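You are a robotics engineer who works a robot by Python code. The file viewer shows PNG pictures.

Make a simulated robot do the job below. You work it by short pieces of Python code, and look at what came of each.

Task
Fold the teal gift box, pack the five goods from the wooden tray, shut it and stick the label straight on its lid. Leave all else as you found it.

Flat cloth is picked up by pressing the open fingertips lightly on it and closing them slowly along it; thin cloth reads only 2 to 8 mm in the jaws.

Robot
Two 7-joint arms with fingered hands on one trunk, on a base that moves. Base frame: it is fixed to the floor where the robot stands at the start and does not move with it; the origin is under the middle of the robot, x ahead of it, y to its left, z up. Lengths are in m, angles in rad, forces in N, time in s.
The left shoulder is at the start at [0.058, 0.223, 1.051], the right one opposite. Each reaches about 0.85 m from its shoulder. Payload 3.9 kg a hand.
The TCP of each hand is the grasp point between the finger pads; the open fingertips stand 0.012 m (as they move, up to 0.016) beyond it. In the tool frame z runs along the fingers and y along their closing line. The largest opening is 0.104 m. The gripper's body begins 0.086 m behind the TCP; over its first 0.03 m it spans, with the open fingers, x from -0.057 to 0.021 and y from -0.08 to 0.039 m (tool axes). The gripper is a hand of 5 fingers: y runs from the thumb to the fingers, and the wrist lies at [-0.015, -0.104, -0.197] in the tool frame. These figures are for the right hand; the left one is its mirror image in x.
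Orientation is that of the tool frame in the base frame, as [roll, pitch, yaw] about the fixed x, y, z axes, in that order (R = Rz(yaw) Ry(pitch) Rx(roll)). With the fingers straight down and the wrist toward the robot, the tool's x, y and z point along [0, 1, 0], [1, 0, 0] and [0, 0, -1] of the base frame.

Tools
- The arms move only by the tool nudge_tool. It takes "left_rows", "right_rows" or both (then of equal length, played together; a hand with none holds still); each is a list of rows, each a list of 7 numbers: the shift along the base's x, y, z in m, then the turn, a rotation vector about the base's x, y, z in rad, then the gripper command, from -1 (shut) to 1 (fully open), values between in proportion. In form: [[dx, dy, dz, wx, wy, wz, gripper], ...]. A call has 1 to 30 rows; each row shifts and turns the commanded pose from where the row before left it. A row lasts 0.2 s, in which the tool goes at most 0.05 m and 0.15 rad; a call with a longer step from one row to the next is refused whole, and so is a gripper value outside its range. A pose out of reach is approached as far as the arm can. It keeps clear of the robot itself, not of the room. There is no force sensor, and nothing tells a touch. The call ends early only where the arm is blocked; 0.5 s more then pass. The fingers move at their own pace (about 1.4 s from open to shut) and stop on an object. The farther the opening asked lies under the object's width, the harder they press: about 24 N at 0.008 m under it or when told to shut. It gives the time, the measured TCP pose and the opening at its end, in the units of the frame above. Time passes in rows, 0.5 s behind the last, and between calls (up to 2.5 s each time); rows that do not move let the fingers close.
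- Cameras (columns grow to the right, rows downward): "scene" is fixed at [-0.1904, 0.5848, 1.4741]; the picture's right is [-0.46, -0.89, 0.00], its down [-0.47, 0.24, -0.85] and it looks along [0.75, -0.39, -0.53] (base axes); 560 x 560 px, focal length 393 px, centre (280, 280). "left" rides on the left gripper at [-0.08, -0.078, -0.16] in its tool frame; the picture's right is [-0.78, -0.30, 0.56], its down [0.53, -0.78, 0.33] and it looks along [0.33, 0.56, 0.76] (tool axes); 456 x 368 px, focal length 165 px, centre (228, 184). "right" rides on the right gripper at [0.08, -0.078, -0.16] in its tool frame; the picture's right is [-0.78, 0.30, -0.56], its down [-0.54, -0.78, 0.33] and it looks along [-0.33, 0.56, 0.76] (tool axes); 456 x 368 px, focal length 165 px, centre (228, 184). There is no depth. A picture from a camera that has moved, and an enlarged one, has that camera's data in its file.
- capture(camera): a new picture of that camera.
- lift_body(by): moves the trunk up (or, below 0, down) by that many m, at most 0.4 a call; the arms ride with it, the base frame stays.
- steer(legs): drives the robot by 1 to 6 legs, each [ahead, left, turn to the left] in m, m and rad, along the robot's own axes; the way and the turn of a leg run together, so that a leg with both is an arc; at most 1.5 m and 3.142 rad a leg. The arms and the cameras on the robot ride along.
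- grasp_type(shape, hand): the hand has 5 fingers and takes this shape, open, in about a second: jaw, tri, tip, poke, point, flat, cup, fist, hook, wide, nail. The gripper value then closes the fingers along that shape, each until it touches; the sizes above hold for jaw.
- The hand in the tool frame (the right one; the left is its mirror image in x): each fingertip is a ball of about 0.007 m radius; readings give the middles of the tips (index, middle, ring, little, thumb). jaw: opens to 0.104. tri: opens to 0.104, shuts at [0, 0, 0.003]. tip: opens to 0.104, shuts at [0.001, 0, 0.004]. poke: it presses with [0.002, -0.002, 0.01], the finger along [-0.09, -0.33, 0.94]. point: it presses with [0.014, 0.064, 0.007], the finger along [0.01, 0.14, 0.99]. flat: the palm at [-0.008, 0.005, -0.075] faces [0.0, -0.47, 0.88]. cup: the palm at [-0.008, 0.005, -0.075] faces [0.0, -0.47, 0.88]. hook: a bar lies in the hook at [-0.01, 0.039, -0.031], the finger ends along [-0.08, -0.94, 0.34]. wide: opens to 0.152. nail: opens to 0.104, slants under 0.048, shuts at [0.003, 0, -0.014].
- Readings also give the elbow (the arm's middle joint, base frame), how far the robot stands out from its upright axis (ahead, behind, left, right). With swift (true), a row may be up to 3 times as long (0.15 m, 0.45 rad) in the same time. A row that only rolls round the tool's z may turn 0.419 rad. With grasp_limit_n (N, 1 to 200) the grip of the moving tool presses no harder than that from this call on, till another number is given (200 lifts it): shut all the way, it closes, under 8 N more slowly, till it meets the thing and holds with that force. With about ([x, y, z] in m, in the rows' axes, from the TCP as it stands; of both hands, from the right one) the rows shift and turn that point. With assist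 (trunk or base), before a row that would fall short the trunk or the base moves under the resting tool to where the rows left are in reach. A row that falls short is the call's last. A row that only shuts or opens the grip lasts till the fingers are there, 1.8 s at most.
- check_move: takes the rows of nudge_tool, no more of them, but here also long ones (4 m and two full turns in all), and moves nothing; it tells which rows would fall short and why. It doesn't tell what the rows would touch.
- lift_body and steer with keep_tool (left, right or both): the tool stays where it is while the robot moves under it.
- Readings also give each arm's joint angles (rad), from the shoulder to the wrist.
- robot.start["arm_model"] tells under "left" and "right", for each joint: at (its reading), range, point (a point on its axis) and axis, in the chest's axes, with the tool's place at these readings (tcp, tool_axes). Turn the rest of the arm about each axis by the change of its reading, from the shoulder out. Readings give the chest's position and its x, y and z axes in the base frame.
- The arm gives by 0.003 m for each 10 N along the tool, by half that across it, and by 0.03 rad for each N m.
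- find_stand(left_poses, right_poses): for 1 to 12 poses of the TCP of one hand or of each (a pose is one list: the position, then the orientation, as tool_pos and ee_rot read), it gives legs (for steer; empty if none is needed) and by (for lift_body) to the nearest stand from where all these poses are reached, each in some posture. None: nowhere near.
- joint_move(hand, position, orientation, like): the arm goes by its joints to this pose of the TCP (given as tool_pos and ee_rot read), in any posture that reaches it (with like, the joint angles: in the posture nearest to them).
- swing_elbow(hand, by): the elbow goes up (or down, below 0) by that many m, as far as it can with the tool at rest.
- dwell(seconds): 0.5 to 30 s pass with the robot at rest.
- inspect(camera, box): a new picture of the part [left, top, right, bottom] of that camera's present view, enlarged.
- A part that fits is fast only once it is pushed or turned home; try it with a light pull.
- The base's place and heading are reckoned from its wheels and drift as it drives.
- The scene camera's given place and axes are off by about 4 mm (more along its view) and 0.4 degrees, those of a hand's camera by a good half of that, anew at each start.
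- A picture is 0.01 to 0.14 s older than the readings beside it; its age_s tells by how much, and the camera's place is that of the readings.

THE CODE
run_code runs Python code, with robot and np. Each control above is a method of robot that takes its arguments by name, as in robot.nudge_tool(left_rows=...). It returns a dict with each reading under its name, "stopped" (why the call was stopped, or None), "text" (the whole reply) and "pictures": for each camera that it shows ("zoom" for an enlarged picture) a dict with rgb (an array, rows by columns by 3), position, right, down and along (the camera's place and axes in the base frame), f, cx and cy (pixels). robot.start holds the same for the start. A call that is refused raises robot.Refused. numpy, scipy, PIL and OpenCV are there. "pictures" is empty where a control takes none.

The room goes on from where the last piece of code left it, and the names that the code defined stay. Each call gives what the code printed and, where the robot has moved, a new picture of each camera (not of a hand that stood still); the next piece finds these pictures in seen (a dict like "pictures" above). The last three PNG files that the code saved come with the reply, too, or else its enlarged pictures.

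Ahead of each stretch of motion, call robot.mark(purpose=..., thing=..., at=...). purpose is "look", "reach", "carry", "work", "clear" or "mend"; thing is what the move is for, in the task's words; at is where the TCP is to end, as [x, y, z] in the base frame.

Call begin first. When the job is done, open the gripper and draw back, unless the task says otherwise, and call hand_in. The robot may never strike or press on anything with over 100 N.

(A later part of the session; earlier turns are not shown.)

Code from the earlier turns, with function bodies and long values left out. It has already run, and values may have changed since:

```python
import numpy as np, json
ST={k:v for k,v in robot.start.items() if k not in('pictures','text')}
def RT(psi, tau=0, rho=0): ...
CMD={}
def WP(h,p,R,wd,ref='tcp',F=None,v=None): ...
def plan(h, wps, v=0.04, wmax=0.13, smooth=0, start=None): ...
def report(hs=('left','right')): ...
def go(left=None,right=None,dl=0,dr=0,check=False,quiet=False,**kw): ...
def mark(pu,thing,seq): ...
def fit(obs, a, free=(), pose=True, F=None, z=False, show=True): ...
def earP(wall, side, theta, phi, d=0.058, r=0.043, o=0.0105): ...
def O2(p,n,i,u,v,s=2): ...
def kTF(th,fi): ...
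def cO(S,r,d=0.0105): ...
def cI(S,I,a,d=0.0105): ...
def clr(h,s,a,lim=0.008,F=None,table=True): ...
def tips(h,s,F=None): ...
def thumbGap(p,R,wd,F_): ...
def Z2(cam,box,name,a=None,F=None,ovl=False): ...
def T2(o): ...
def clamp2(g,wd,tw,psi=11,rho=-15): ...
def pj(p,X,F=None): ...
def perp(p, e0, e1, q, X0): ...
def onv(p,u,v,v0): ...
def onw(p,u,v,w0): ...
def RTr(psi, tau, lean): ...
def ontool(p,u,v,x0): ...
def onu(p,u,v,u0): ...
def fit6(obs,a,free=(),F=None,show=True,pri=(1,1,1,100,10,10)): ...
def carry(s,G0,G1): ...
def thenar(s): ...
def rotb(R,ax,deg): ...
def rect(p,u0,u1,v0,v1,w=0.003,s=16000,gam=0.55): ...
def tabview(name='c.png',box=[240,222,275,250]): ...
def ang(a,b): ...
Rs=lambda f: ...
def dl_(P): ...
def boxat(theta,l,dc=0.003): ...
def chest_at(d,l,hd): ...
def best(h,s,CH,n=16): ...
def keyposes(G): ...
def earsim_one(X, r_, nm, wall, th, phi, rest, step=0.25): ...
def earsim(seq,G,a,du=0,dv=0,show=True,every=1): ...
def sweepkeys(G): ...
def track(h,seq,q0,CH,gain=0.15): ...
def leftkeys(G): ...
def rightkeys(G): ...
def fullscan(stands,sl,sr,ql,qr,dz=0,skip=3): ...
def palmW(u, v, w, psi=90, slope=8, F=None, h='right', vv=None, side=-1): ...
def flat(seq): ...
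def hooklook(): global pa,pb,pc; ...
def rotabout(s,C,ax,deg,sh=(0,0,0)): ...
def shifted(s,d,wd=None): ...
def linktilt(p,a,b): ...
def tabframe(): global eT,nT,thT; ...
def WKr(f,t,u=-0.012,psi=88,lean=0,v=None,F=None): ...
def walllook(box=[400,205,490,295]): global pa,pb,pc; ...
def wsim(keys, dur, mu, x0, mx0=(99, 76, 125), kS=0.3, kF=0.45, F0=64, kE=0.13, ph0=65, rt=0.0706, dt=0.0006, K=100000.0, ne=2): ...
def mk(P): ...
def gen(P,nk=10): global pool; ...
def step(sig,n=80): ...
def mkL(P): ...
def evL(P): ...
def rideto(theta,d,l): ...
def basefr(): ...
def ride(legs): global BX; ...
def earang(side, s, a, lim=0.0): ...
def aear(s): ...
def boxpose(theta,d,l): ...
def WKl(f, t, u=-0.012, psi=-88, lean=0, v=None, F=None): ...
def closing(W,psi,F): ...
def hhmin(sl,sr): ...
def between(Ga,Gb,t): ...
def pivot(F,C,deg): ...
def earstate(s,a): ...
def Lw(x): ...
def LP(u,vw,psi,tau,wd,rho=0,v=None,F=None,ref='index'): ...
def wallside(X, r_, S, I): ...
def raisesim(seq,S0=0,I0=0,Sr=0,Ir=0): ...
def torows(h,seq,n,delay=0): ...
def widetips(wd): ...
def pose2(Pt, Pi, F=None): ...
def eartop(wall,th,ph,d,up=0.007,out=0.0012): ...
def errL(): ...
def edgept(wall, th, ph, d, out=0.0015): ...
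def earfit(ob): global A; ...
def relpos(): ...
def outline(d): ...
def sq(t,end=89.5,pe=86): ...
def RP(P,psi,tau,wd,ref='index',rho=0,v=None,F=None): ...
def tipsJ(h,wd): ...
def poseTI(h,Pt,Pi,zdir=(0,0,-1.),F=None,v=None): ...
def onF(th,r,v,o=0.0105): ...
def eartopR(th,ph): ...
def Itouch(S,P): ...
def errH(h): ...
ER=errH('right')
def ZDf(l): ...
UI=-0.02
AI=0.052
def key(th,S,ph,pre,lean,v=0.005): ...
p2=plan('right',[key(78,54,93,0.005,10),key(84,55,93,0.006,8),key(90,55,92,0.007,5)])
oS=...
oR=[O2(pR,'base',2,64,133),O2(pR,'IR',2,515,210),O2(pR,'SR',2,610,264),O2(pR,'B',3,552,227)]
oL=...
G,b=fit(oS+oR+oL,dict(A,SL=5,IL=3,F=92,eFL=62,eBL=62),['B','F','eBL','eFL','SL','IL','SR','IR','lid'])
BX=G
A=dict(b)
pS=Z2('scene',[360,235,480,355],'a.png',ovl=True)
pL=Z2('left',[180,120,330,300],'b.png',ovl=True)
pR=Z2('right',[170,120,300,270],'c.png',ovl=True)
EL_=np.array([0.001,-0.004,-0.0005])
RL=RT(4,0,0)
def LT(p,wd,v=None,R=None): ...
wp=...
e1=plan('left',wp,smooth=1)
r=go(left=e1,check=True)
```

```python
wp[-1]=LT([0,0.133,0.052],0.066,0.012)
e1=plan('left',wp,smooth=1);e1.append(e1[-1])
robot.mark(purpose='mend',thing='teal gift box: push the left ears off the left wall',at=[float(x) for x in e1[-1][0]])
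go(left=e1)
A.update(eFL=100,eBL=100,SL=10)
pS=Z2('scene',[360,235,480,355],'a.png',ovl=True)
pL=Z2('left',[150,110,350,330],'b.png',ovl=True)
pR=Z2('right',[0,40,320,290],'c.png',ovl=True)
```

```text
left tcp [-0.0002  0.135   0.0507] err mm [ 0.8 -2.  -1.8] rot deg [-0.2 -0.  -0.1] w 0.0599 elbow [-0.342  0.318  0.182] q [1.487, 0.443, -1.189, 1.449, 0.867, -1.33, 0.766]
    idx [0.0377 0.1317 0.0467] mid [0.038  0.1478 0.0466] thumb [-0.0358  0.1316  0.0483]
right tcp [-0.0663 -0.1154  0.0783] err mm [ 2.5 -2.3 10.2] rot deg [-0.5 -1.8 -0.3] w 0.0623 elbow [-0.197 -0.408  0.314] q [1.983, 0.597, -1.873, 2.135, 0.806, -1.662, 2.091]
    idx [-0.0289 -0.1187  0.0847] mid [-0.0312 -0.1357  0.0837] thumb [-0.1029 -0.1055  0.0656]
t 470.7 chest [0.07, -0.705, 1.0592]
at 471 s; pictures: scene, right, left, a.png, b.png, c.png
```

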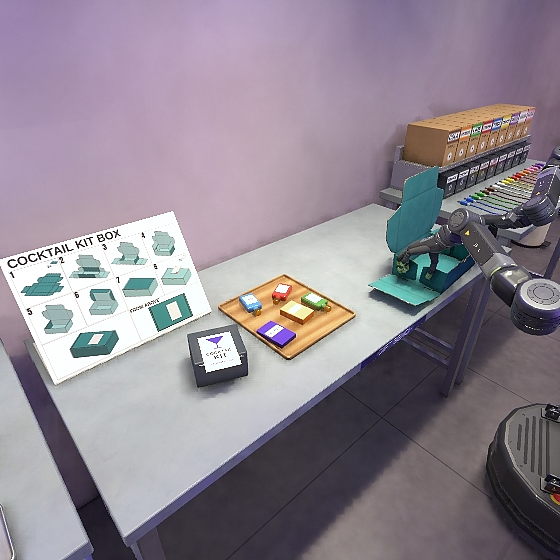

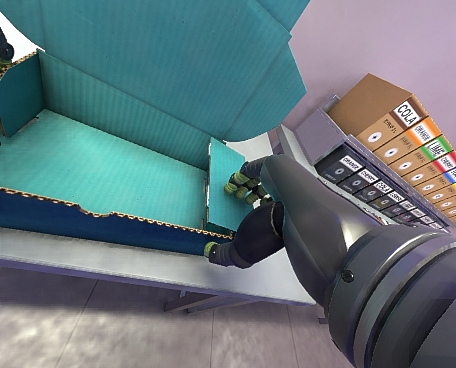

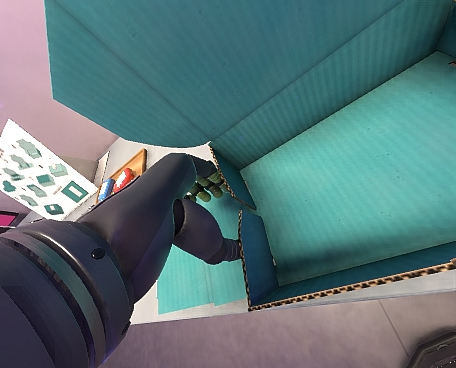

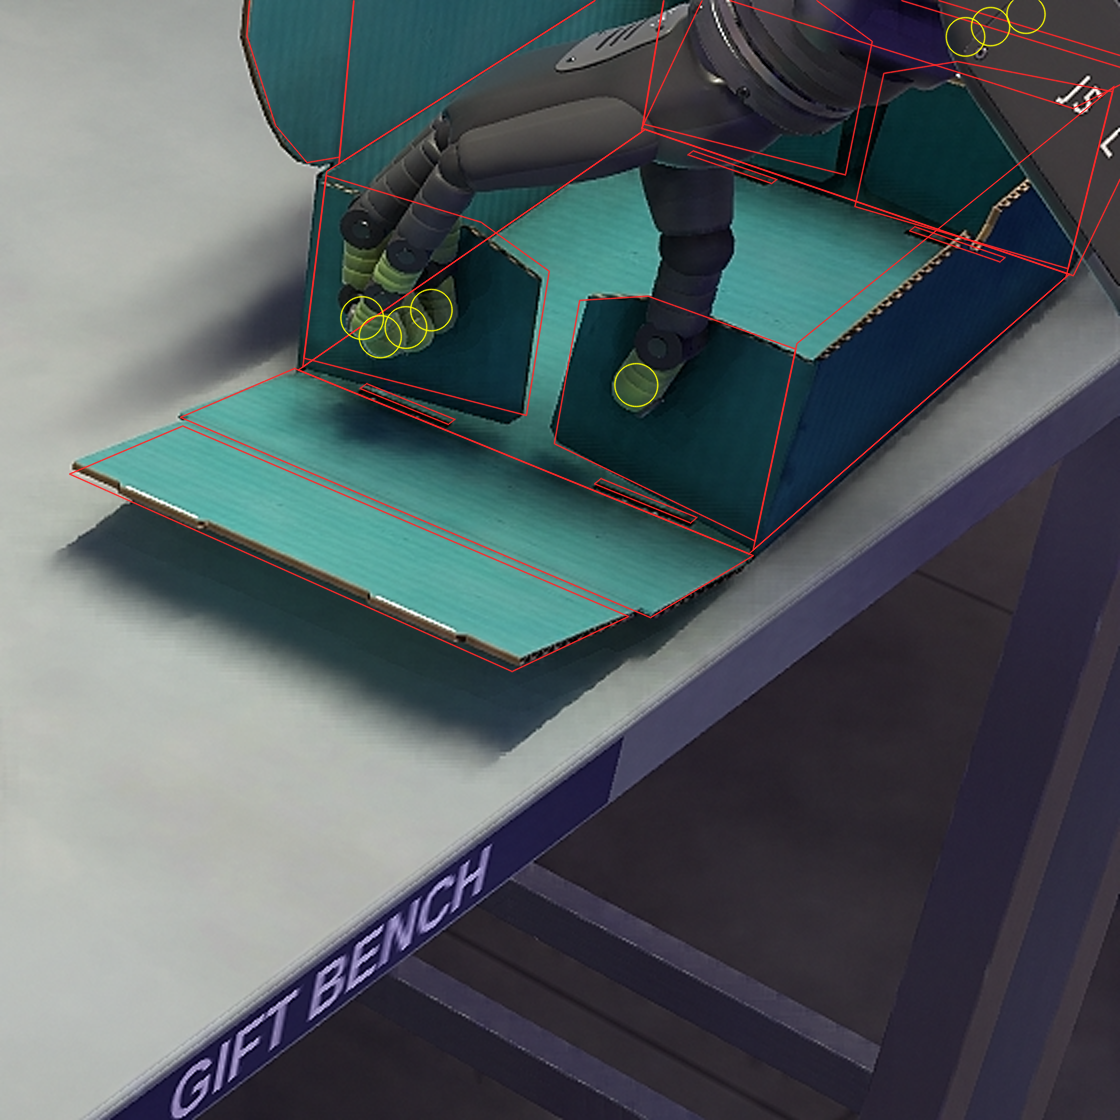

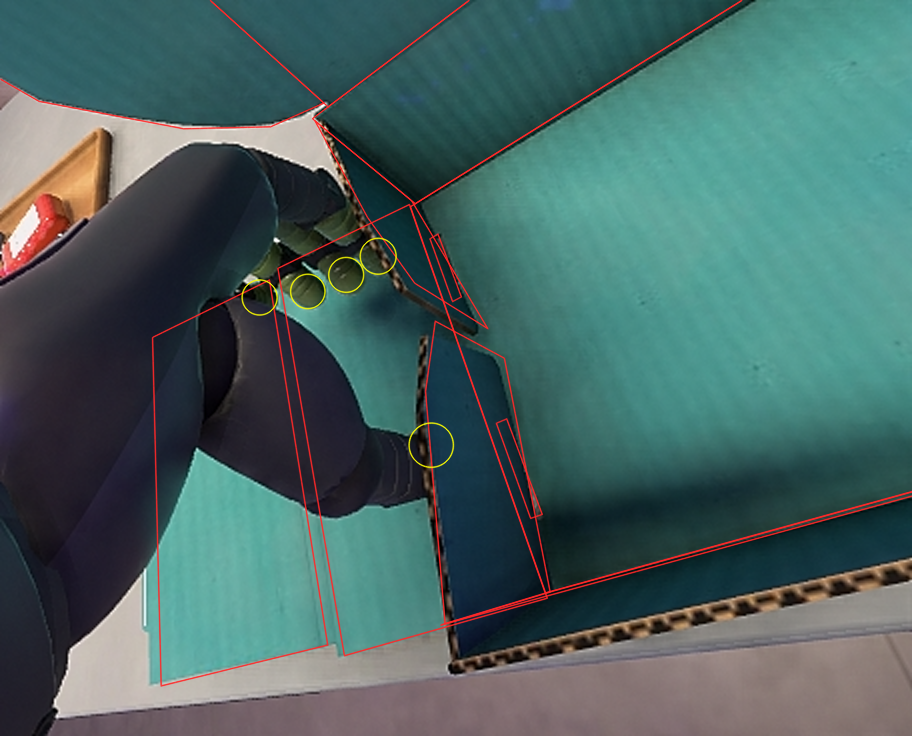

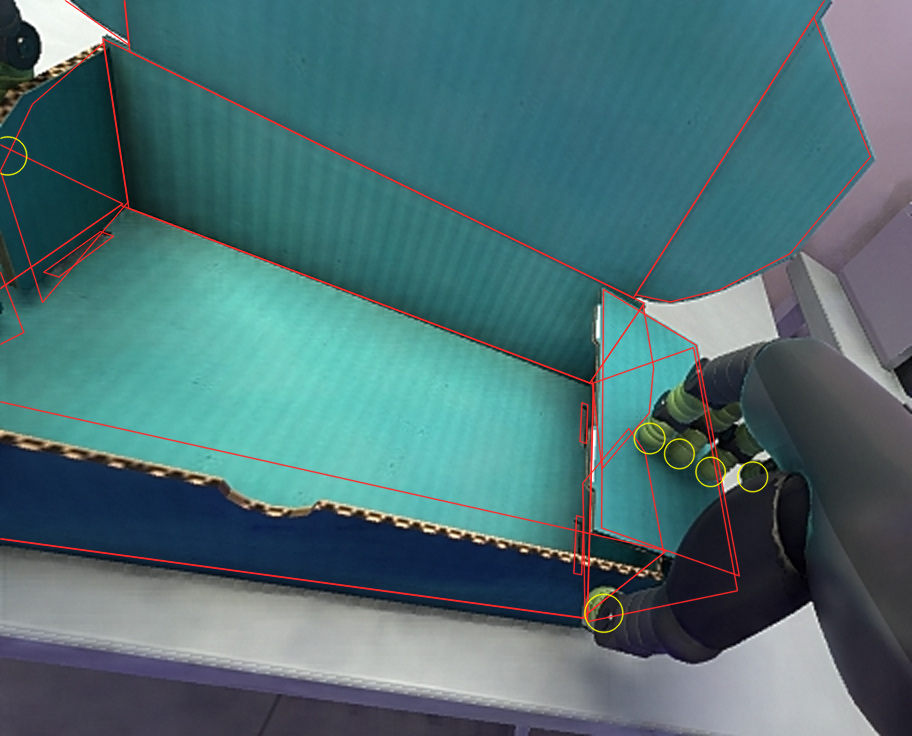

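```python
G,b=fit([O2(pS,'F',2,812,360),O2(pS,'B',2,318,175),O2(pS,'IL',1,520,659),O2(pS,'IL',2,73,463),O2(pS,'SL',1,651,615),O2(pS,'SL',2,180,414),O2(pS,'base',1,751,554),O2(pL,'F',2,455,664),O2(pL,'base',2,415,203),O2(pL,'B',2,322,120),O2(pL,'base',1,547,595)],A,['F','B','SL','IL']);BX=G;A=dict(b,eFL=64,eBL=64)
def poseTM(Pt,Pm,F=None,v=None,zdir=(0,0,-1.)):
    # left hand: thumb at Pt, the groove between index and middle finger at Pm
    F=F or BX;Pt=np.array(Pt,float);Pm=np.array(Pm,float);L=np.linalg.norm(Pm-Pt);wd=L
    def tp(wd):
        t,i=widetips(wd);return t,i+[0.0087,0.0003,0]
    for k in range(8):
        t,i=tp(wd);wd+=L-np.linalg.norm(i-t)
    wd=min(wd,0.152);t,i=tp(wd)
    def fr(a,z):
        a=a/np.linalg.norm(a);b=np.cross(z,a);b/=np.linalg.norm(b);return np.c_[a,b,np.cross(a,b)]
    R=fr(Pm-Pt,np.array(zdir))@fr(i-t,np.array([0,0,1.])).T
    return (F.w(Pm-R@i),F.R@R,wd,v)
EL_=np.array([0.001,-0.003,-0.001])
Pm=earP(1,1,A['B'],64.5,0.044,0.0765,0.0015);print(Pm)
hov=shifted(poseTM([-0.106,0.106,0.078],Pm+[0,0,0.009]),-EL_)
wp=[LT([0,0.16,0.056],0.068,0.018),LT([-0.002,0.175,0.085],0.075,0.025),LT([-0.018,0.155,0.112],0.125,0.025,RT(10,4,0)),(*shifted(hov,(0,0,0.02)),0.02),(*hov,0.012)]
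e2=plan('left',wp,smooth=1);e2.append(e2[-1]);print([round(s[2],3) for s in e2])
r=go(left=e2,check=True)
if 'every row' in r['text']:
    mark('reach','teal gift box: front wall and left rear ear',e2);go(left=e2);print(ST['left_fingertips'])
    pS=Z2('scene',[375,235,475,335],'a.png',ovl=True)
    pL=Z2('left',[180,120,360,340],'b.png',ovl=True)
```

```text
shift [-0.0012 -0.0007 -0.    ] turn -0.26 heading 19.15 {'F': np.float64(87.2), 'B': np.float64(86.1), 'SL': np.float64(10.4), 'IL': np.float64(3.9)} res mm [ 2.  -2.9  2.5 -2.  -1.3  0.   0.1 -0.4  0.2  0.2  0.9  0.2 -0.1 -0.1 -0.8 -0.4 -1.5  1.5 -3.2 -1.9 -0.1 -0.2]
[0.0491851  0.14629637 0.08196271]
[np.float64(0.067), np.float64(0.071), np.float64(0.078), np.float64(0.092), np.float64(0.105), np.float64(0.119), np.float64(0.132), np.float64(0.144), np.float64(0.147), np.float64(0.147), np.float64(0.147)]
11 rows: every row is in reach
left fingertips at the last pose, as now bent (base frame): [[0.564, -0.293, 0.876], [0.556, -0.278, 0.876], [0.548, -0.263, 0.88], [0.54, -0.252, 0.892], [0.499, -0.329, 0.871]]
left tcp [-0.0268  0.1249  0.0765] err mm [ 0.7 -2.9  2.2] rot deg [-0.2  0.1 -0.2] w 0.1458 elbow [-0.35   0.326  0.189] q [1.497, 0.466, -1.204, 1.649, 0.726, -1.489, 1.058]
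    idx [0.0504 0.1381 0.0955] mid [0.0475 0.1546 0.0945] thumb [-0.1064  0.1054  0.0832]
right tcp [-0.0649 -0.1158  0.0801] err mm [ 2.2 -3.1 12. ] rot deg [-0.5 -1.8 -0.3] w 0.0618 elbow [-0.191 -0.404  0.317] q [1.979, 0.597, -1.876, 2.133, 0.805, -1.658, 2.091]
    idx [-0.0276 -0.1189  0.0865] mid [-0.0298 -0.1359  0.0855] thumb [-0.1016 -0.1061  0.0674]
t 474.0 chest [0.0685, -0.7041, 1.0599]
[[-0.0055, 0.0794, -0.0124], [0.0112, 0.0804, -0.0113], [0.0281, 0.0806, -0.0148], [0.0447, 0.0739, -0.0331], [0.0, -0.0811, -0.0135]]
at 474 s; pictures: scene, left, a.png, b.png
```

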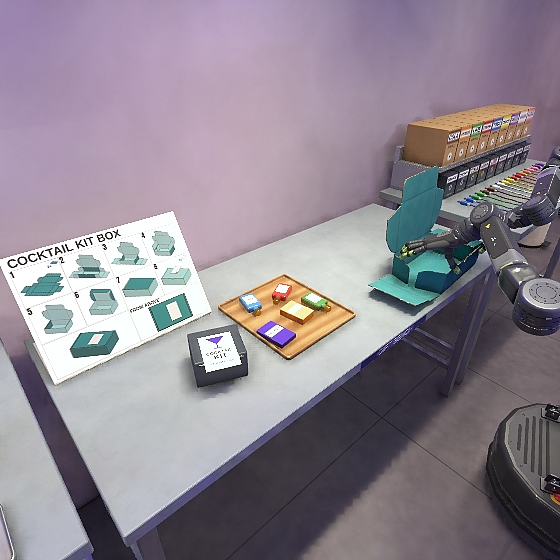

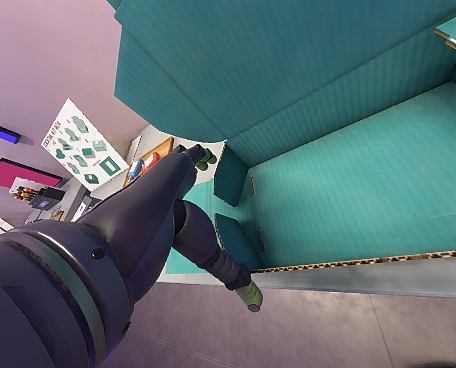

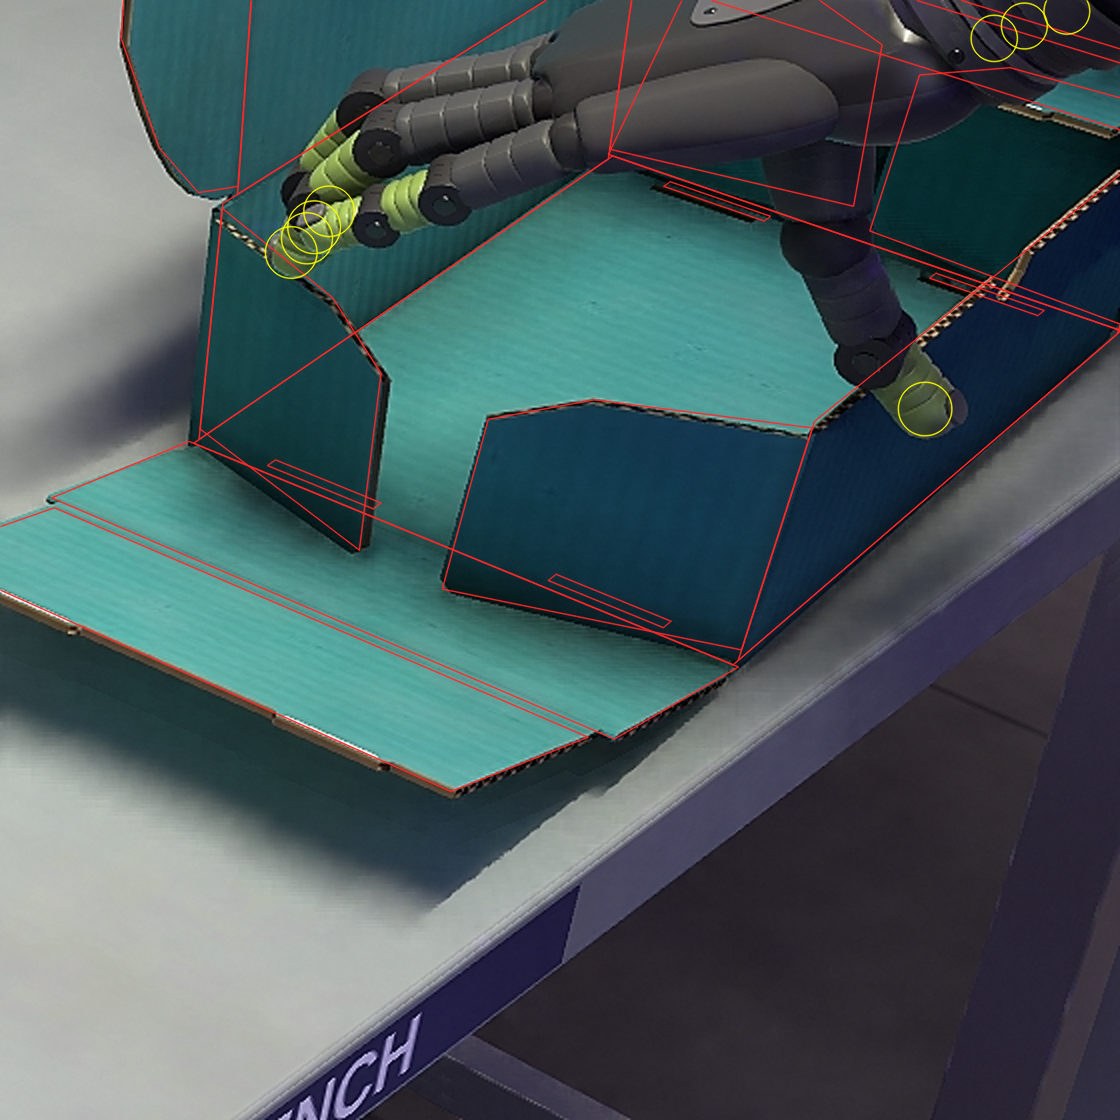

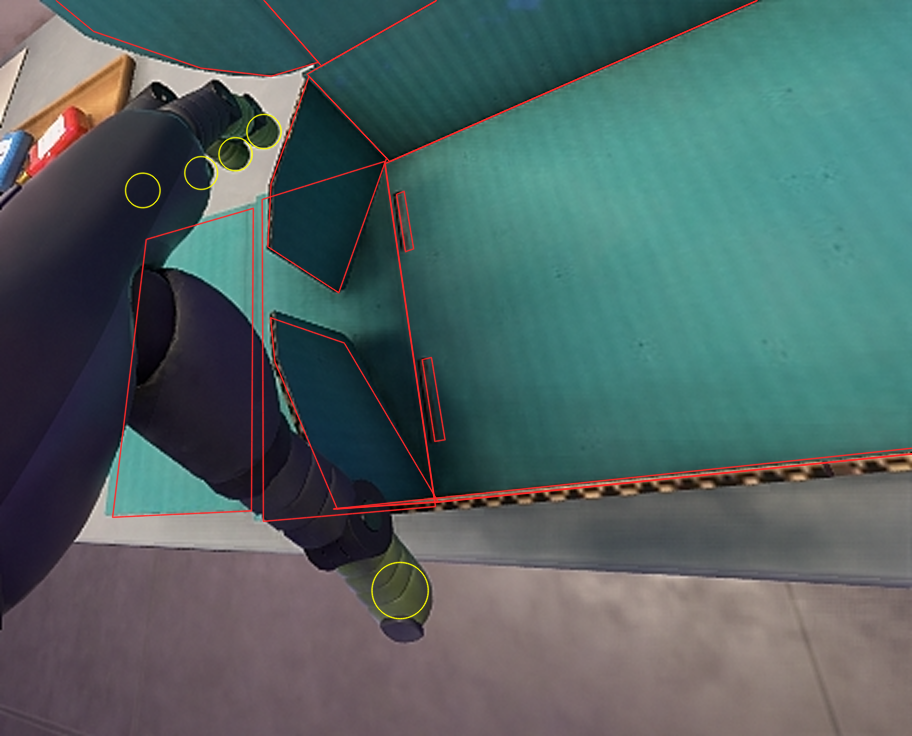

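```python
EL_=np.array([0.0007,-0.003,0.004])
Pm2=earP(1,1,91,64.5,0.043,0.0765,0.0015)
t1=shifted(poseTM([-0.106,0.106,0.072],Pm+[0,0,0.001]),-EL_);t2=shifted(poseTM([-0.103,0.106,0.067],(Pm+Pm2)/2+[0,0,-0.003]),-EL_);t3=shifted(poseTM([-0.100,0.106,0.0645],Pm2+[0,0,-0.005]),-EL_)
e3=plan('left',[(*t1,0.007),(*t2,0.005),(*t3,0.004)]);e3.append(e3[-1]);print([round(s[2],3) for s in e3])
mark('work','teal gift box: hold the front and back walls upright',e3);go(left=e3,grasp_limit_n=8);print(ST['left_fingertips'])
A.update(F=90,B=91,SL=2)
pS=Z2('scene',[375,235,475,335],'a.png',ovl=True)
pL=Z2('left',[180,120,360,340],'b.png',ovl=True)
pR=Z2('right',[0,20,320,290],'c.png',ovl=True)
```

```text
[np.float64(0.147), np.float64(0.146), np.float64(0.136), np.float64(0.136)]
left tcp [-0.0274  0.1225  0.0649] err mm [ 0.1 -4.9  6.1] rot deg [-0.1 -0.4  0. ] w 0.1413 elbow [-0.347  0.319  0.182] q [1.477, 0.456, -1.21, 1.635, 0.709, -1.485, 1.075]
    idx [0.0479 0.1365 0.0802] mid [0.0452 0.1526 0.0793] thumb [-0.1034  0.1031  0.0683]
right tcp [-0.0656 -0.115   0.081 ] err mm [ 1.5 -2.2 12.9] rot deg [-0.4 -1.8 -0.2] w 0.0619 elbow [-0.191 -0.404  0.317] q [1.979, 0.597, -1.876, 2.131, 0.803, -1.656, 2.091]
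    idx [-0.0282 -0.118   0.0874] mid [-0.0304 -0.135   0.0864] thumb [-0.1022 -0.1053  0.0683]
t 475.2 chest [0.0688, -0.7056, 1.059]
[[-0.0059, 0.0773, -0.0095], [0.0104, 0.0787, -0.0085], [0.0277, 0.073, -0.0076], [0.0436, 0.0695, -0.0279], [0.0008, -0.078, -0.0093]]
at 475 s; pictures: scene, left, a.png, b.png, c.png
```

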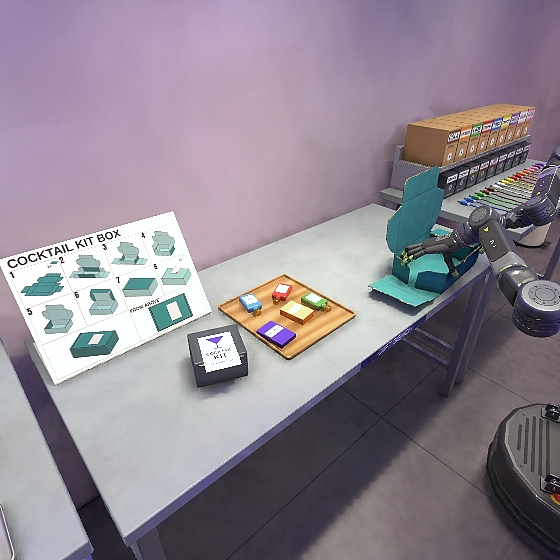

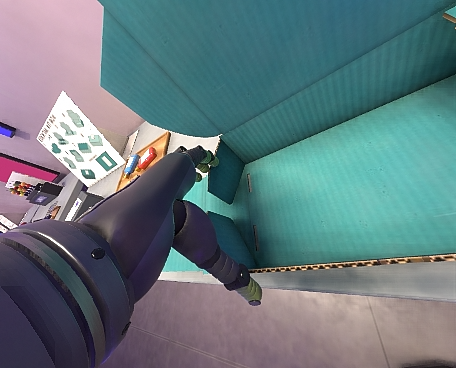

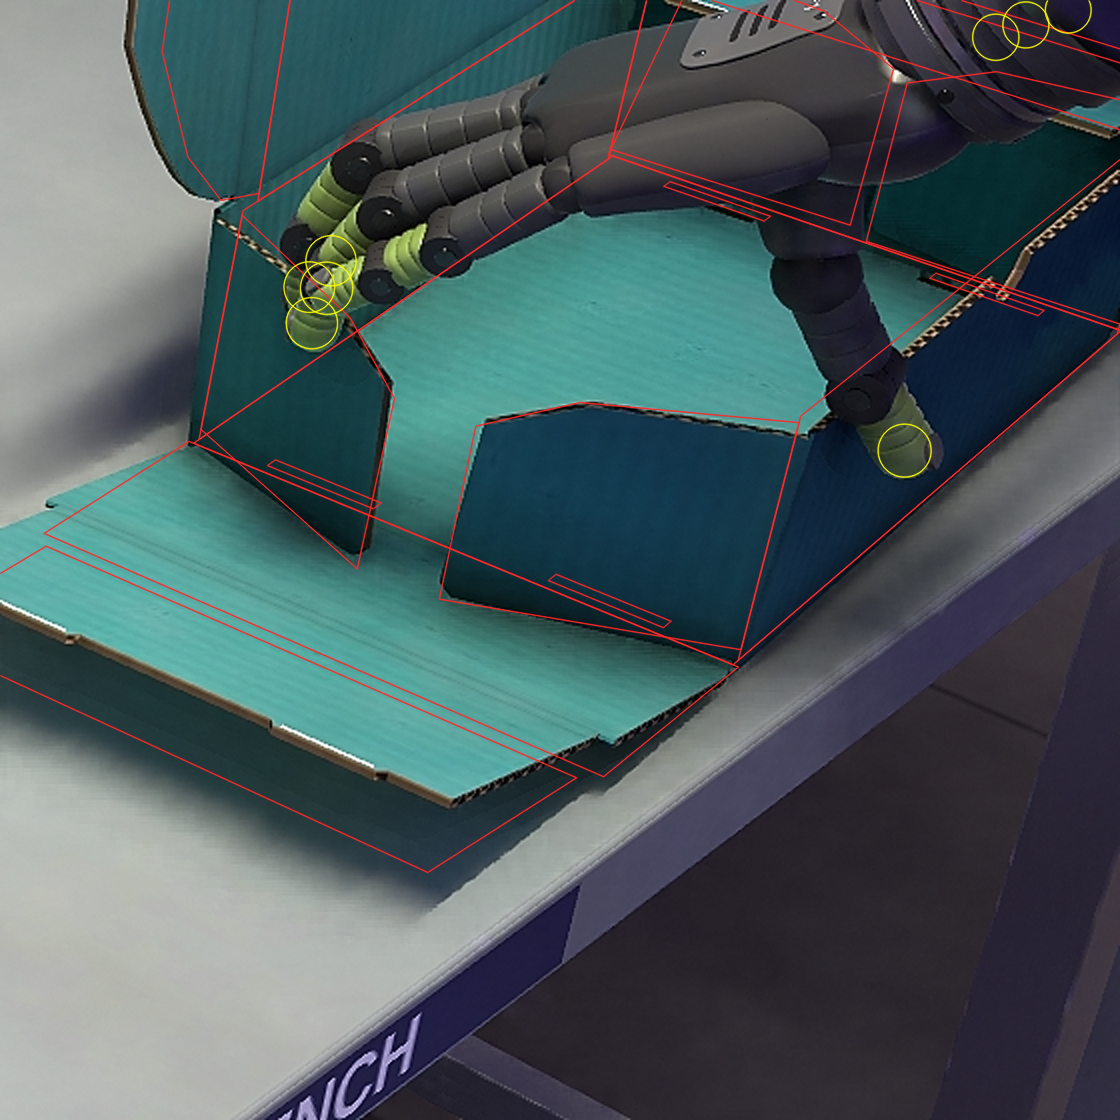

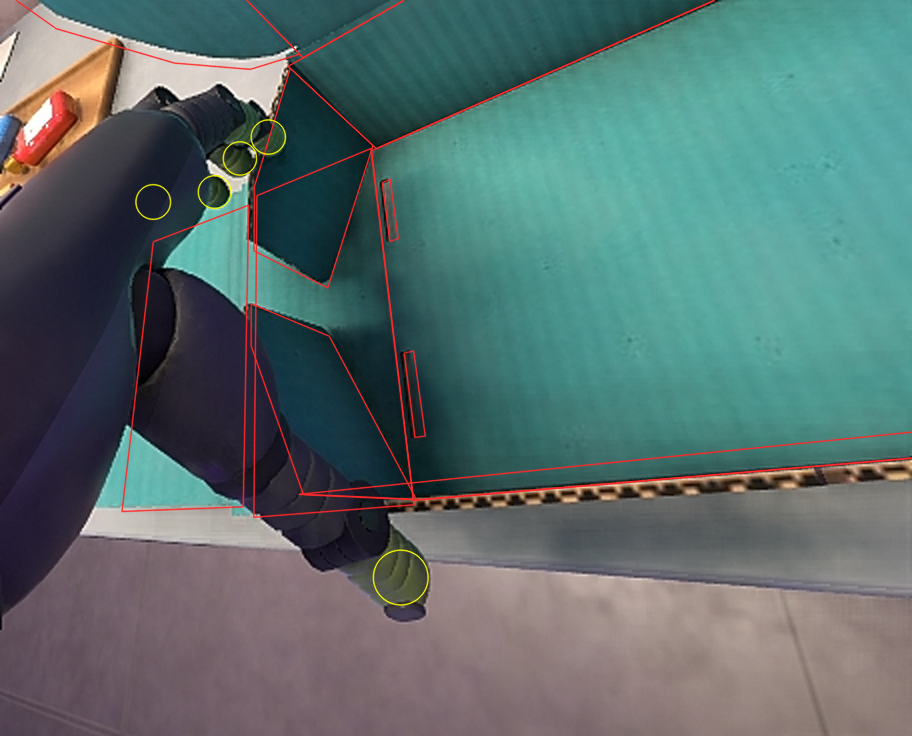

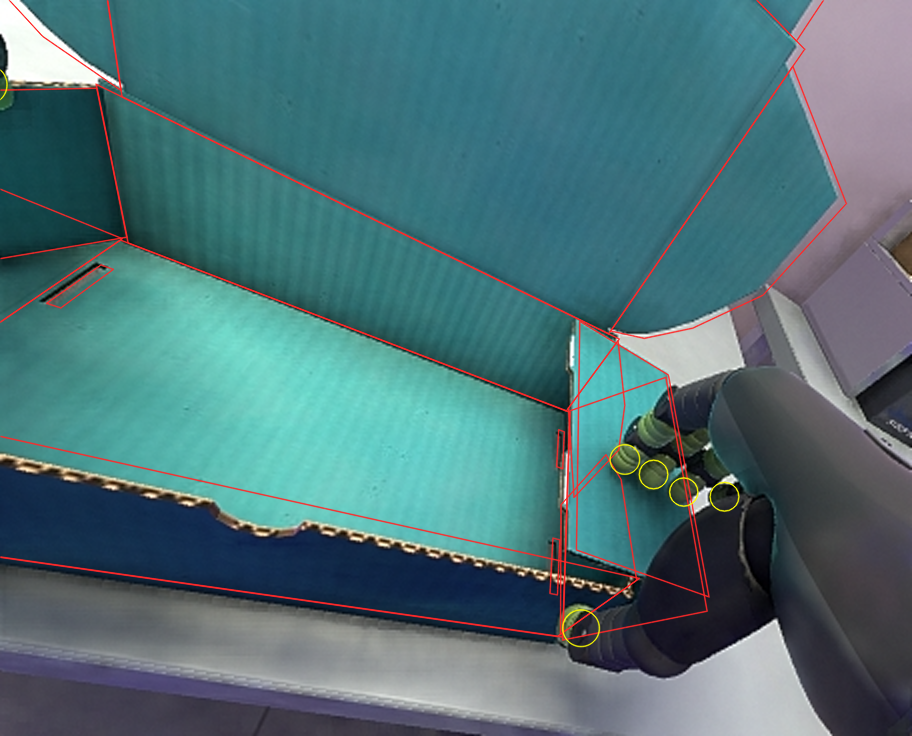

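```python
A.update(F=88,B=88,SL=8,SR=48,IR=96,eFR=87,eBR=87)
c0=CMD['right'];UW=-0.008
def RT2(P,psi,tau,wd,rho=0,v=None): return WP('right',P,RT(psi,tau,rho),wd,'thumb',v=v)
wp=[(*shifted(c0,(-0.006,-0.008,0.022),0.08),0.012),RT2([-0.128,-0.135,0.10],8,24,0.104,4,0.025),RT2([-0.115,-0.195,0.085],38,36,0.104),RT2([-0.06,-0.215,0.065],68,44,0.104),RT2([UW,-0.19,0.044],88,46,0.104,v=0.03)]
r1=plan('right',wp,v=0.04,wmax=0.14,smooth=1);r1.append(r1[-1])
for s in r1: print(tips('right',s)['thumb'],tips('right',s)['index'],clr('right',s,A,0.01))
lz=[shifted(CMD['left'],(0,0,-0.001),0.133),shifted(CMD['left'],(0,0,-0.002),0.130)]
r=go(left=lz,right=r1,check=True)
```

```text
[-0.11  -0.106  0.067] [-0.028 -0.121  0.085] {'middle-eFR': 2, 'index-eFR': 5, 'middle-IR': -7, 'index-IR': -7, 'ring-IR': -7, 'little-IR': 8}
[-0.116 -0.108  0.076] [-0.027 -0.126  0.097] {'middle-IR': -7, 'index-IR': -9, 'ring-IR': 2}
[-0.121 -0.116  0.084] [-0.024 -0.124  0.112] {'middle-IR': 2, 'index-IR': -6}
[-0.125 -0.124  0.092] [-0.022 -0.122  0.128] {'index-IR': 8}
[-0.128 -0.135  0.096] [-0.021 -0.119  0.142] {}
[-0.127 -0.148  0.096] [-0.024 -0.12   0.148] {}
[-0.124 -0.163  0.093] [-0.029 -0.122  0.151] {}
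[-0.121 -0.177  0.089] [-0.035 -0.126  0.152] {}
[-0.115 -0.19   0.086] [-0.039 -0.129  0.153] {}
[-0.106 -0.199  0.081] [-0.04  -0.13   0.152] {}
[-0.093 -0.205  0.077] [-0.038 -0.13   0.151] {}
[-0.079 -0.21   0.072] [-0.036 -0.131  0.149] {}
[-0.064 -0.212  0.066] [-0.033 -0.131  0.146] {}
[-0.047 -0.208  0.06 ] [-0.028 -0.125  0.142] {}
[-0.028 -0.2    0.052] [-0.02  -0.117  0.135] {}
[-0.008 -0.19   0.044] [-0.011 -0.107  0.128] {'thumb-SR': 5, 'thumb-IR': 9}
[-0.008 -0.19   0.044] [-0.011 -0.107  0.128] {'thumb-SR': 5, 'thumb-IR': 9}
17 rows: every row is in reach
left fingertips at the last pose, as now bent (base frame): [[0.596, -0.272, 0.874], [0.587, -0.257, 0.874], [0.573, -0.246, 0.872], [0.561, -0.236, 0.892], [0.464, -0.352, 0.863]]
right fingertips at the last pose, as now bent (base frame): [[0.624, -0.538, 0.916], [0.64, -0.532, 0.917], [0.658, -0.53, 0.919], [0.674, -0.533, 0.929], [0.646, -0.589, 0.86]]
at 475 s; pictures: scene
```

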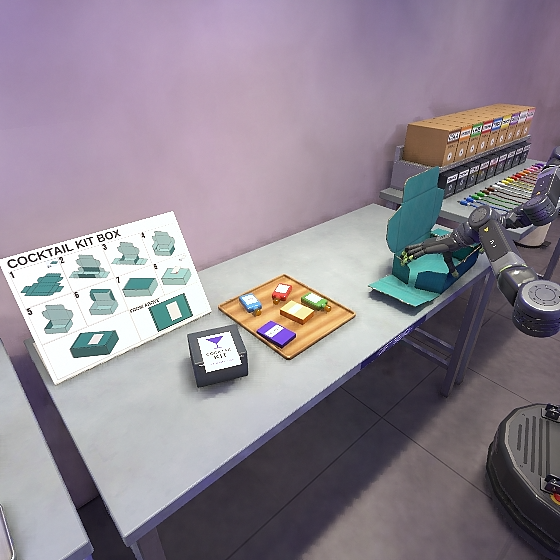

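```python
mark('reach','teal gift box: right side wall',r1)
go(left=lz,right=r1);print(ST['left_fingertips'])
pS=Z2('scene',[385,215,515,345],'a.png',ovl=True)
pL=Z2('left',[180,0,456,330],'b.png',ovl=True)
pR=Z2('right',[100,100,330,330],'c.png',ovl=True)
```

```text
left tcp [-0.024   0.1246  0.0635] err mm [ 3.5 -2.9  6.7] rot deg [ 0.2 -1.5  0.1] w 0.1259 elbow [-0.353  0.321  0.182] q [1.464, 0.463, -1.216, 1.646, 0.682, -1.47, 1.089]
    idx [0.0463 0.1385 0.0748] mid [0.0426 0.1552 0.0744] thumb [-0.0923  0.1075  0.0612]
right tcp [-0.0076 -0.1513  0.0893] err mm [-1.  -0.8  0.8] rot deg [-0.1 -0.1 -0.2] w 0.0981 elbow [-0.252 -0.517  0.245] q [1.696, 0.993, -1.848, 1.375, 0.122, 0.911, 1.281]
    idx [-0.0115 -0.1104  0.1251] mid [ 0.005  -0.1072  0.1289] thumb [-0.0087 -0.1923  0.0452]
t 479.8 chest [0.0693, -0.7064, 1.0628]
[[-0.0048, 0.0723, -0.0045], [0.0123, 0.073, -0.0041], [0.0276, 0.0648, -0.0022], [0.0434, 0.0618, -0.0221], [0.0012, -0.0703, -0.0044]]
at 482 s; pictures: scene, right, left, a.png, b.png, c.png
```

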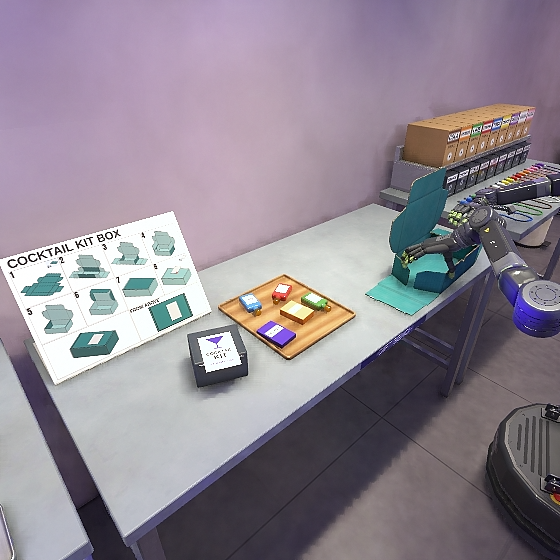

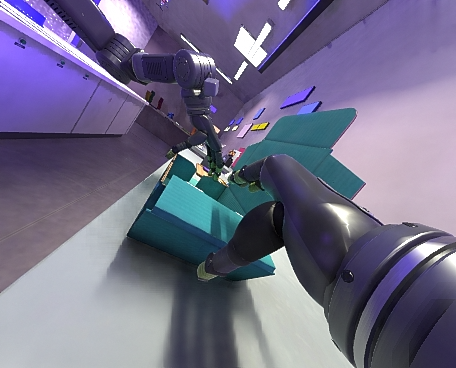

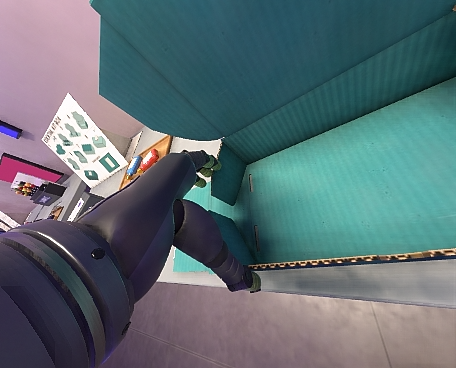

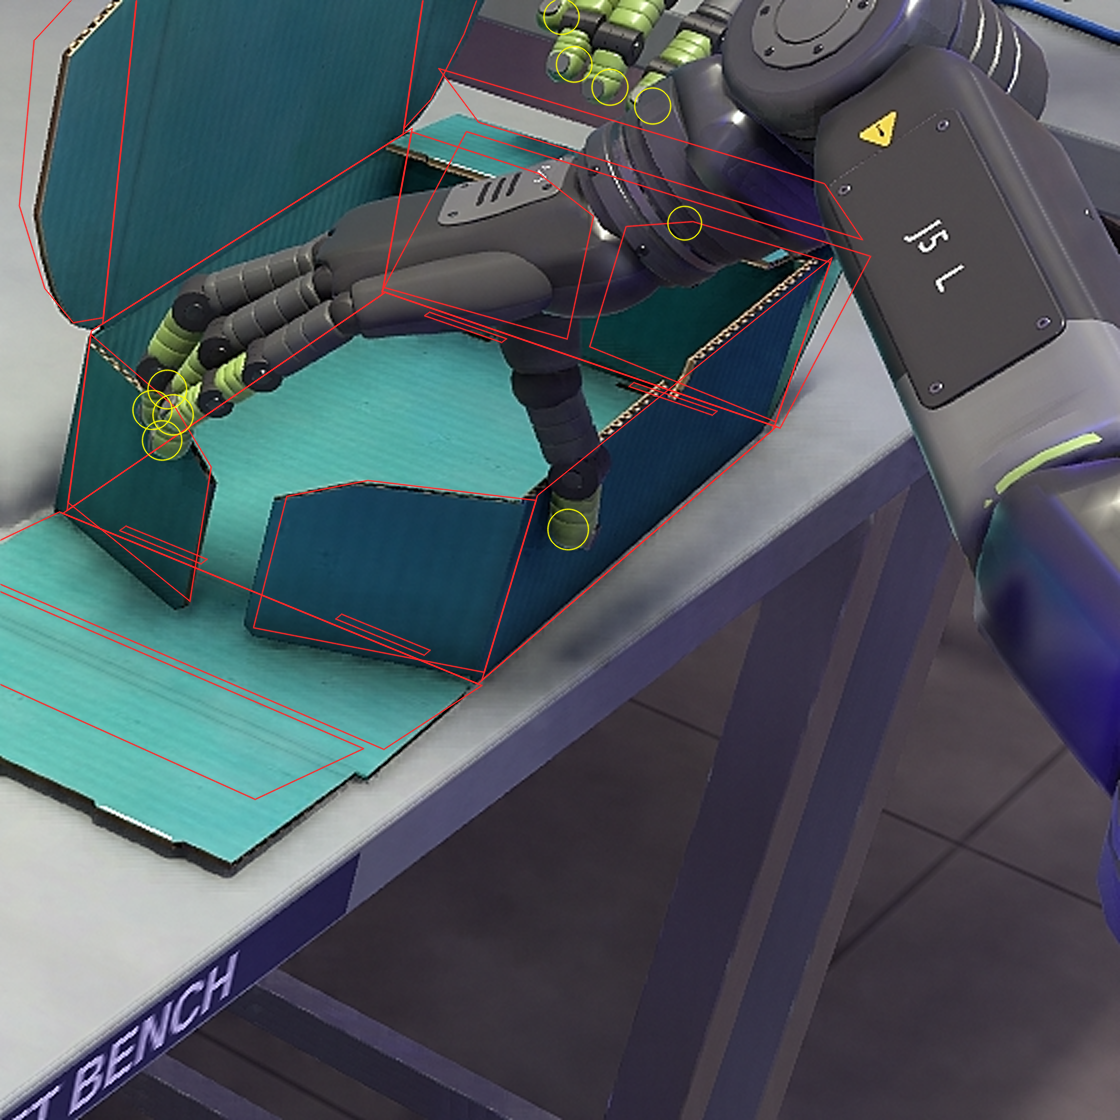

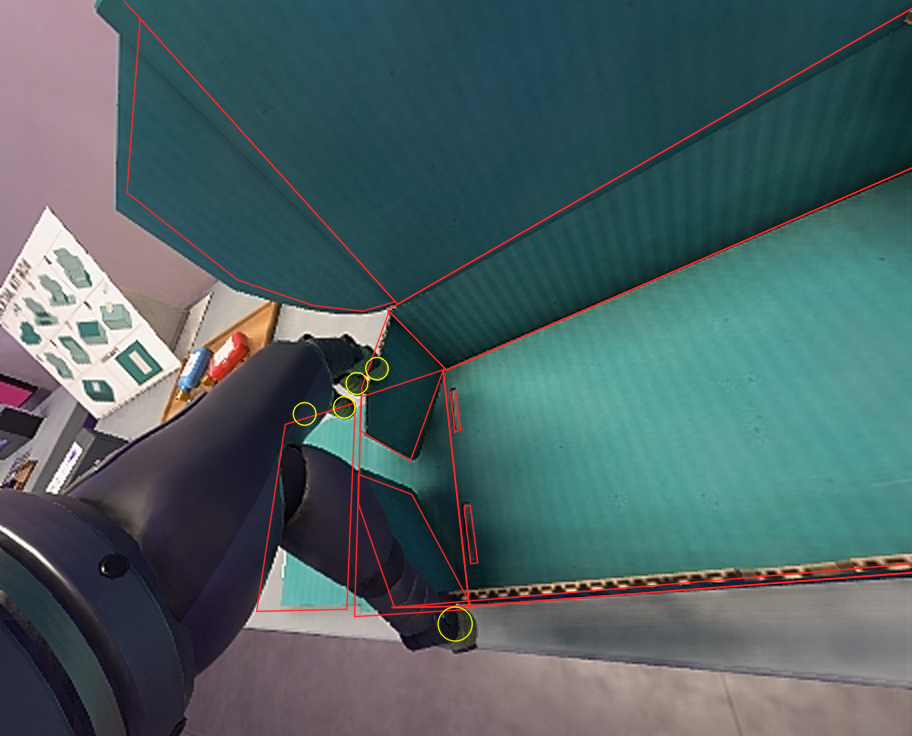

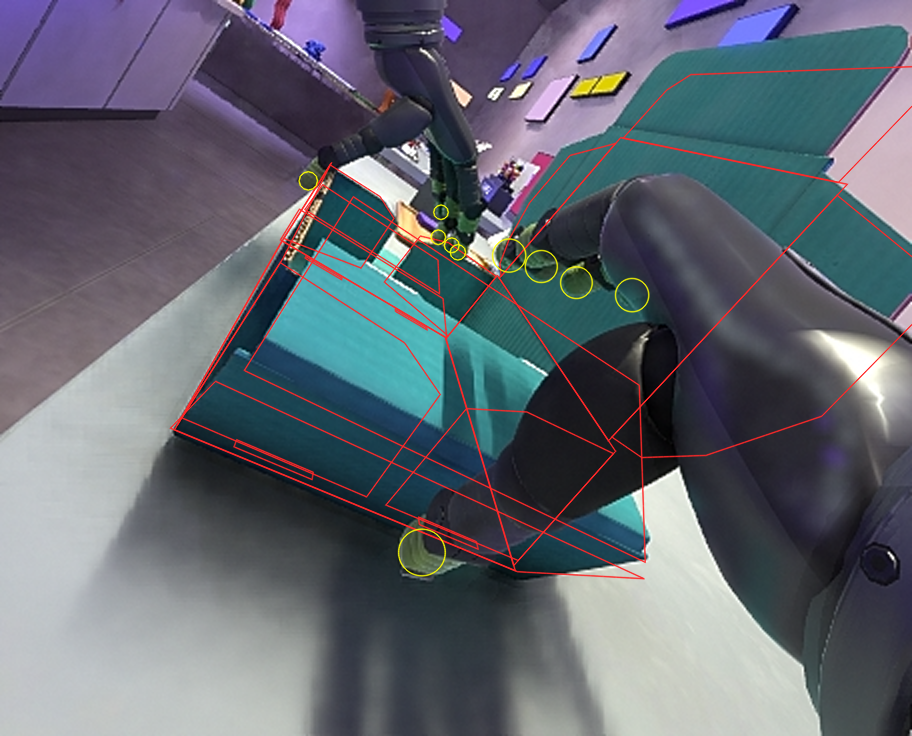

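```python
oS=[O2(pS,'F',2,527,499),O2(pS,'F',3,818,262),O2(pS,'B',2,91,340),O2(pS,'base',1,472,687),O2(pS,'base',2,57,511),O2(pS,'IR',2,387,148),O2(pS,'SR',2,459,114),O2(pS,'fL',4,64,55),O2(pS,'IL',1,232,862),O2(pS,'SL',1,366,778)]
oR=[O2(pR,'base',0,175,433),O2(pR,'SR',1,238,350),O2(pR,'SR',2,648,541),O2(pR,'IR',1,322,243),O2(pR,'F',3,290,262)]
G,b=fit(oS+oR,dict(A,SR=55,IR=118),['F','B','SR','IR','SL']);BX=G;A=dict(b)
def WC(S,I,a,r,tauadd=0,v=None,u=None,d=0.0092,gap=0):
    f=cI(S,I,a,d+gap);t=cO(S,r,d);return WKr(f,t,UW if u is None else u,88,0,v)
wp=[RT2([UW,*cO(56,0.052,0.011)],88,46,0.104,v=0.012),RT2([UW,*cO(72,0.052,0.0095)],88,38,0.085,v=0.014),WC(86,100,0.052,0.052,v=0.014),WC(89,126,0.052,0.046,v=0.012)]
c1=plan('right',wp,smooth=1);c1.append(c1[-1])
for s in c1: print(tips('right',s)['thumb'],tips('right',s)['index'],round(s[2],3))
wp=[WC(89.5,150,0.054,0.036,v=0.012),WC(90,168,0.056,0.028,v=0.01),WC(90,180,0.058,0.025,v=0.006)]
c2=plan('right',wp,smooth=1,start=c1[-1])
for s in c2: print(tips('right',s)['thumb'],tips('right',s)['index'],round(s[2],3))
r=go(right=c1+c2,check=True)
```

```text
shift [ 0.0017  0.0016 -0.    ] turn 0.01 heading 19.16 {'F': np.float64(88.9), 'B': np.float64(91.9), 'SR': np.float64(56.4), 'IR': np.float64(116.2), 'SL': np.float64(-0.7)} res mm [-0.1 -1.9  1.6 -2.2  2.2 -1.8 -0.4 -1.3 -0.3  0.7  1.2  0.6 -2.2  3.6 -0.1 -1.4 -0.4 -0.   0.9  0.1  1.9 -1.6  1.8 -1.3 -1.3  1.3 -0.7 -0.8  0.3
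 -0.5]
[-0.009 -0.18   0.042] [-0.012 -0.098  0.126] 0.104
[-0.008 -0.17   0.04 ] [-0.011 -0.087  0.125] 0.104
[-0.008 -0.161  0.045] [-0.011 -0.08   0.116] 0.093
[-0.008 -0.153  0.05 ] [-0.012 -0.076  0.105] 0.08
[-0.009 -0.146  0.053] [-0.012 -0.076  0.094] 0.067
[-0.009 -0.142  0.053] [-0.013 -0.077  0.082] 0.057
[-0.009 -0.141  0.051] [-0.013 -0.076  0.071] 0.053
[-0.009 -0.139  0.049] [-0.013 -0.077  0.06 ] 0.049
[-0.009 -0.139  0.049] [-0.013 -0.077  0.06 ] 0.049
[-0.009 -0.139  0.043] [-0.013 -0.085  0.046] 0.04
[-0.009 -0.139  0.036] [-0.013 -0.094  0.035] 0.03
[-0.009 -0.138  0.031] [-0.013 -0.104  0.027] 0.02
[-0.008 -0.138  0.028] [-0.014 -0.114  0.022] 0.011
13 rows: every row is in reach
right fingertips at the last pose, as now bent (base frame): [[0.609, -0.491, 0.815], [0.624, -0.481, 0.813], [0.64, -0.475, 0.816], [0.654, -0.469, 0.836], [0.648, -0.595, 0.843]]
at 484 s; pictures: scene
```

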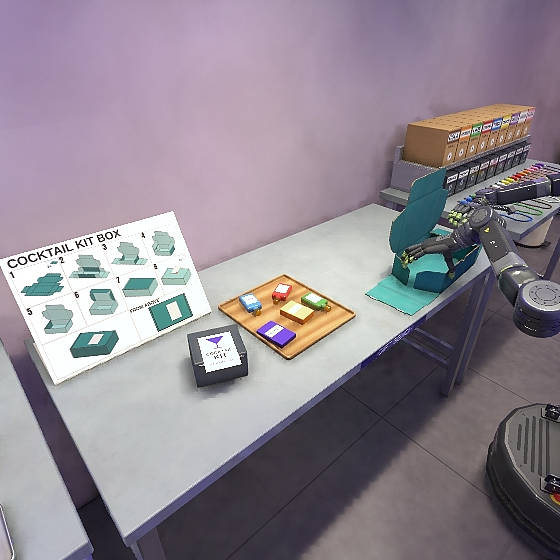

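```python
import time, inspect as _insp
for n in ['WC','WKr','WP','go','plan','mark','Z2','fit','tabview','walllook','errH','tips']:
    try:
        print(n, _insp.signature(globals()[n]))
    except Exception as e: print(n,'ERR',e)
print({k:round(float(np.degrees(v)),1) if abs(v)<7 else v for k,v in A.items()})
print(len(c1),len(c2))
for w in c1+c2: print(np.round(BX.inv(w[0]) if hasattr(BX,'inv') else w[0],4), round(w[2],4))
print(type(BX))
```

```text
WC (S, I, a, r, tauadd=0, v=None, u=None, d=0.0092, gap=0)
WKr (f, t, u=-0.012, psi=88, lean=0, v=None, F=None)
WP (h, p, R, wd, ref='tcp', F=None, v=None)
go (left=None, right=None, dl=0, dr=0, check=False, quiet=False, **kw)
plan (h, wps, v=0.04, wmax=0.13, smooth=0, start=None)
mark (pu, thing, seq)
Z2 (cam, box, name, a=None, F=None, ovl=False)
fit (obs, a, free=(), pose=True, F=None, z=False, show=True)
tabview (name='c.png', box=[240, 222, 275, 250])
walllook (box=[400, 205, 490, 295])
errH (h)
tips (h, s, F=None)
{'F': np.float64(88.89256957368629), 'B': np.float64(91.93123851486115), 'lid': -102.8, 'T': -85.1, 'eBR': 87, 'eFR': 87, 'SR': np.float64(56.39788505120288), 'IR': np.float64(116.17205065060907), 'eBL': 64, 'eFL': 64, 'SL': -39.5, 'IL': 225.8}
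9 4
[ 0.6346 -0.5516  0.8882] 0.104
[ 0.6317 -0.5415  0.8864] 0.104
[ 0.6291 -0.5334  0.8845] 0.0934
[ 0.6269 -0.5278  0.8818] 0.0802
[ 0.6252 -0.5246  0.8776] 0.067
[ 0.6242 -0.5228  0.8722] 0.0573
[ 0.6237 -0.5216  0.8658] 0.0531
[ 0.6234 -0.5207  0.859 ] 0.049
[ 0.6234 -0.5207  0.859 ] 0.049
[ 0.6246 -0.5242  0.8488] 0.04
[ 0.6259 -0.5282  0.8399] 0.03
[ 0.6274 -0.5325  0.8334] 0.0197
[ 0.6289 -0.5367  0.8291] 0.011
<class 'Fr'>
at 484 s; pictures: none, as the robot has not moved
```

```python
walllook()
print(tips('right',CMD['right'])); print(tips('left',CMD['left'])); print(errH('left'),errH('right'))
for s in plan('right',c1): print({k:list(v) for k,v in tips('right',s).items() if k in('thumb','middle')}, round(s[2],3))
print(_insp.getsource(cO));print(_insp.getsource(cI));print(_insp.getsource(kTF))
```

```text
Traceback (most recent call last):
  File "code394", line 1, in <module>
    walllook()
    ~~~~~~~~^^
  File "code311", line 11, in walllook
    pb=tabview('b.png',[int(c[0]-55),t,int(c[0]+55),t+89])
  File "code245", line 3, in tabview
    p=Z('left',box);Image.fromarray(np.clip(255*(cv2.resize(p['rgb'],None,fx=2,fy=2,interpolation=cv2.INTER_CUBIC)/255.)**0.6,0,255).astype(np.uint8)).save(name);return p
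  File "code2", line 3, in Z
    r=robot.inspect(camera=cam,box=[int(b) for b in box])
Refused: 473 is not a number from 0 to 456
at 487 s; pictures: a.png, c.png
```

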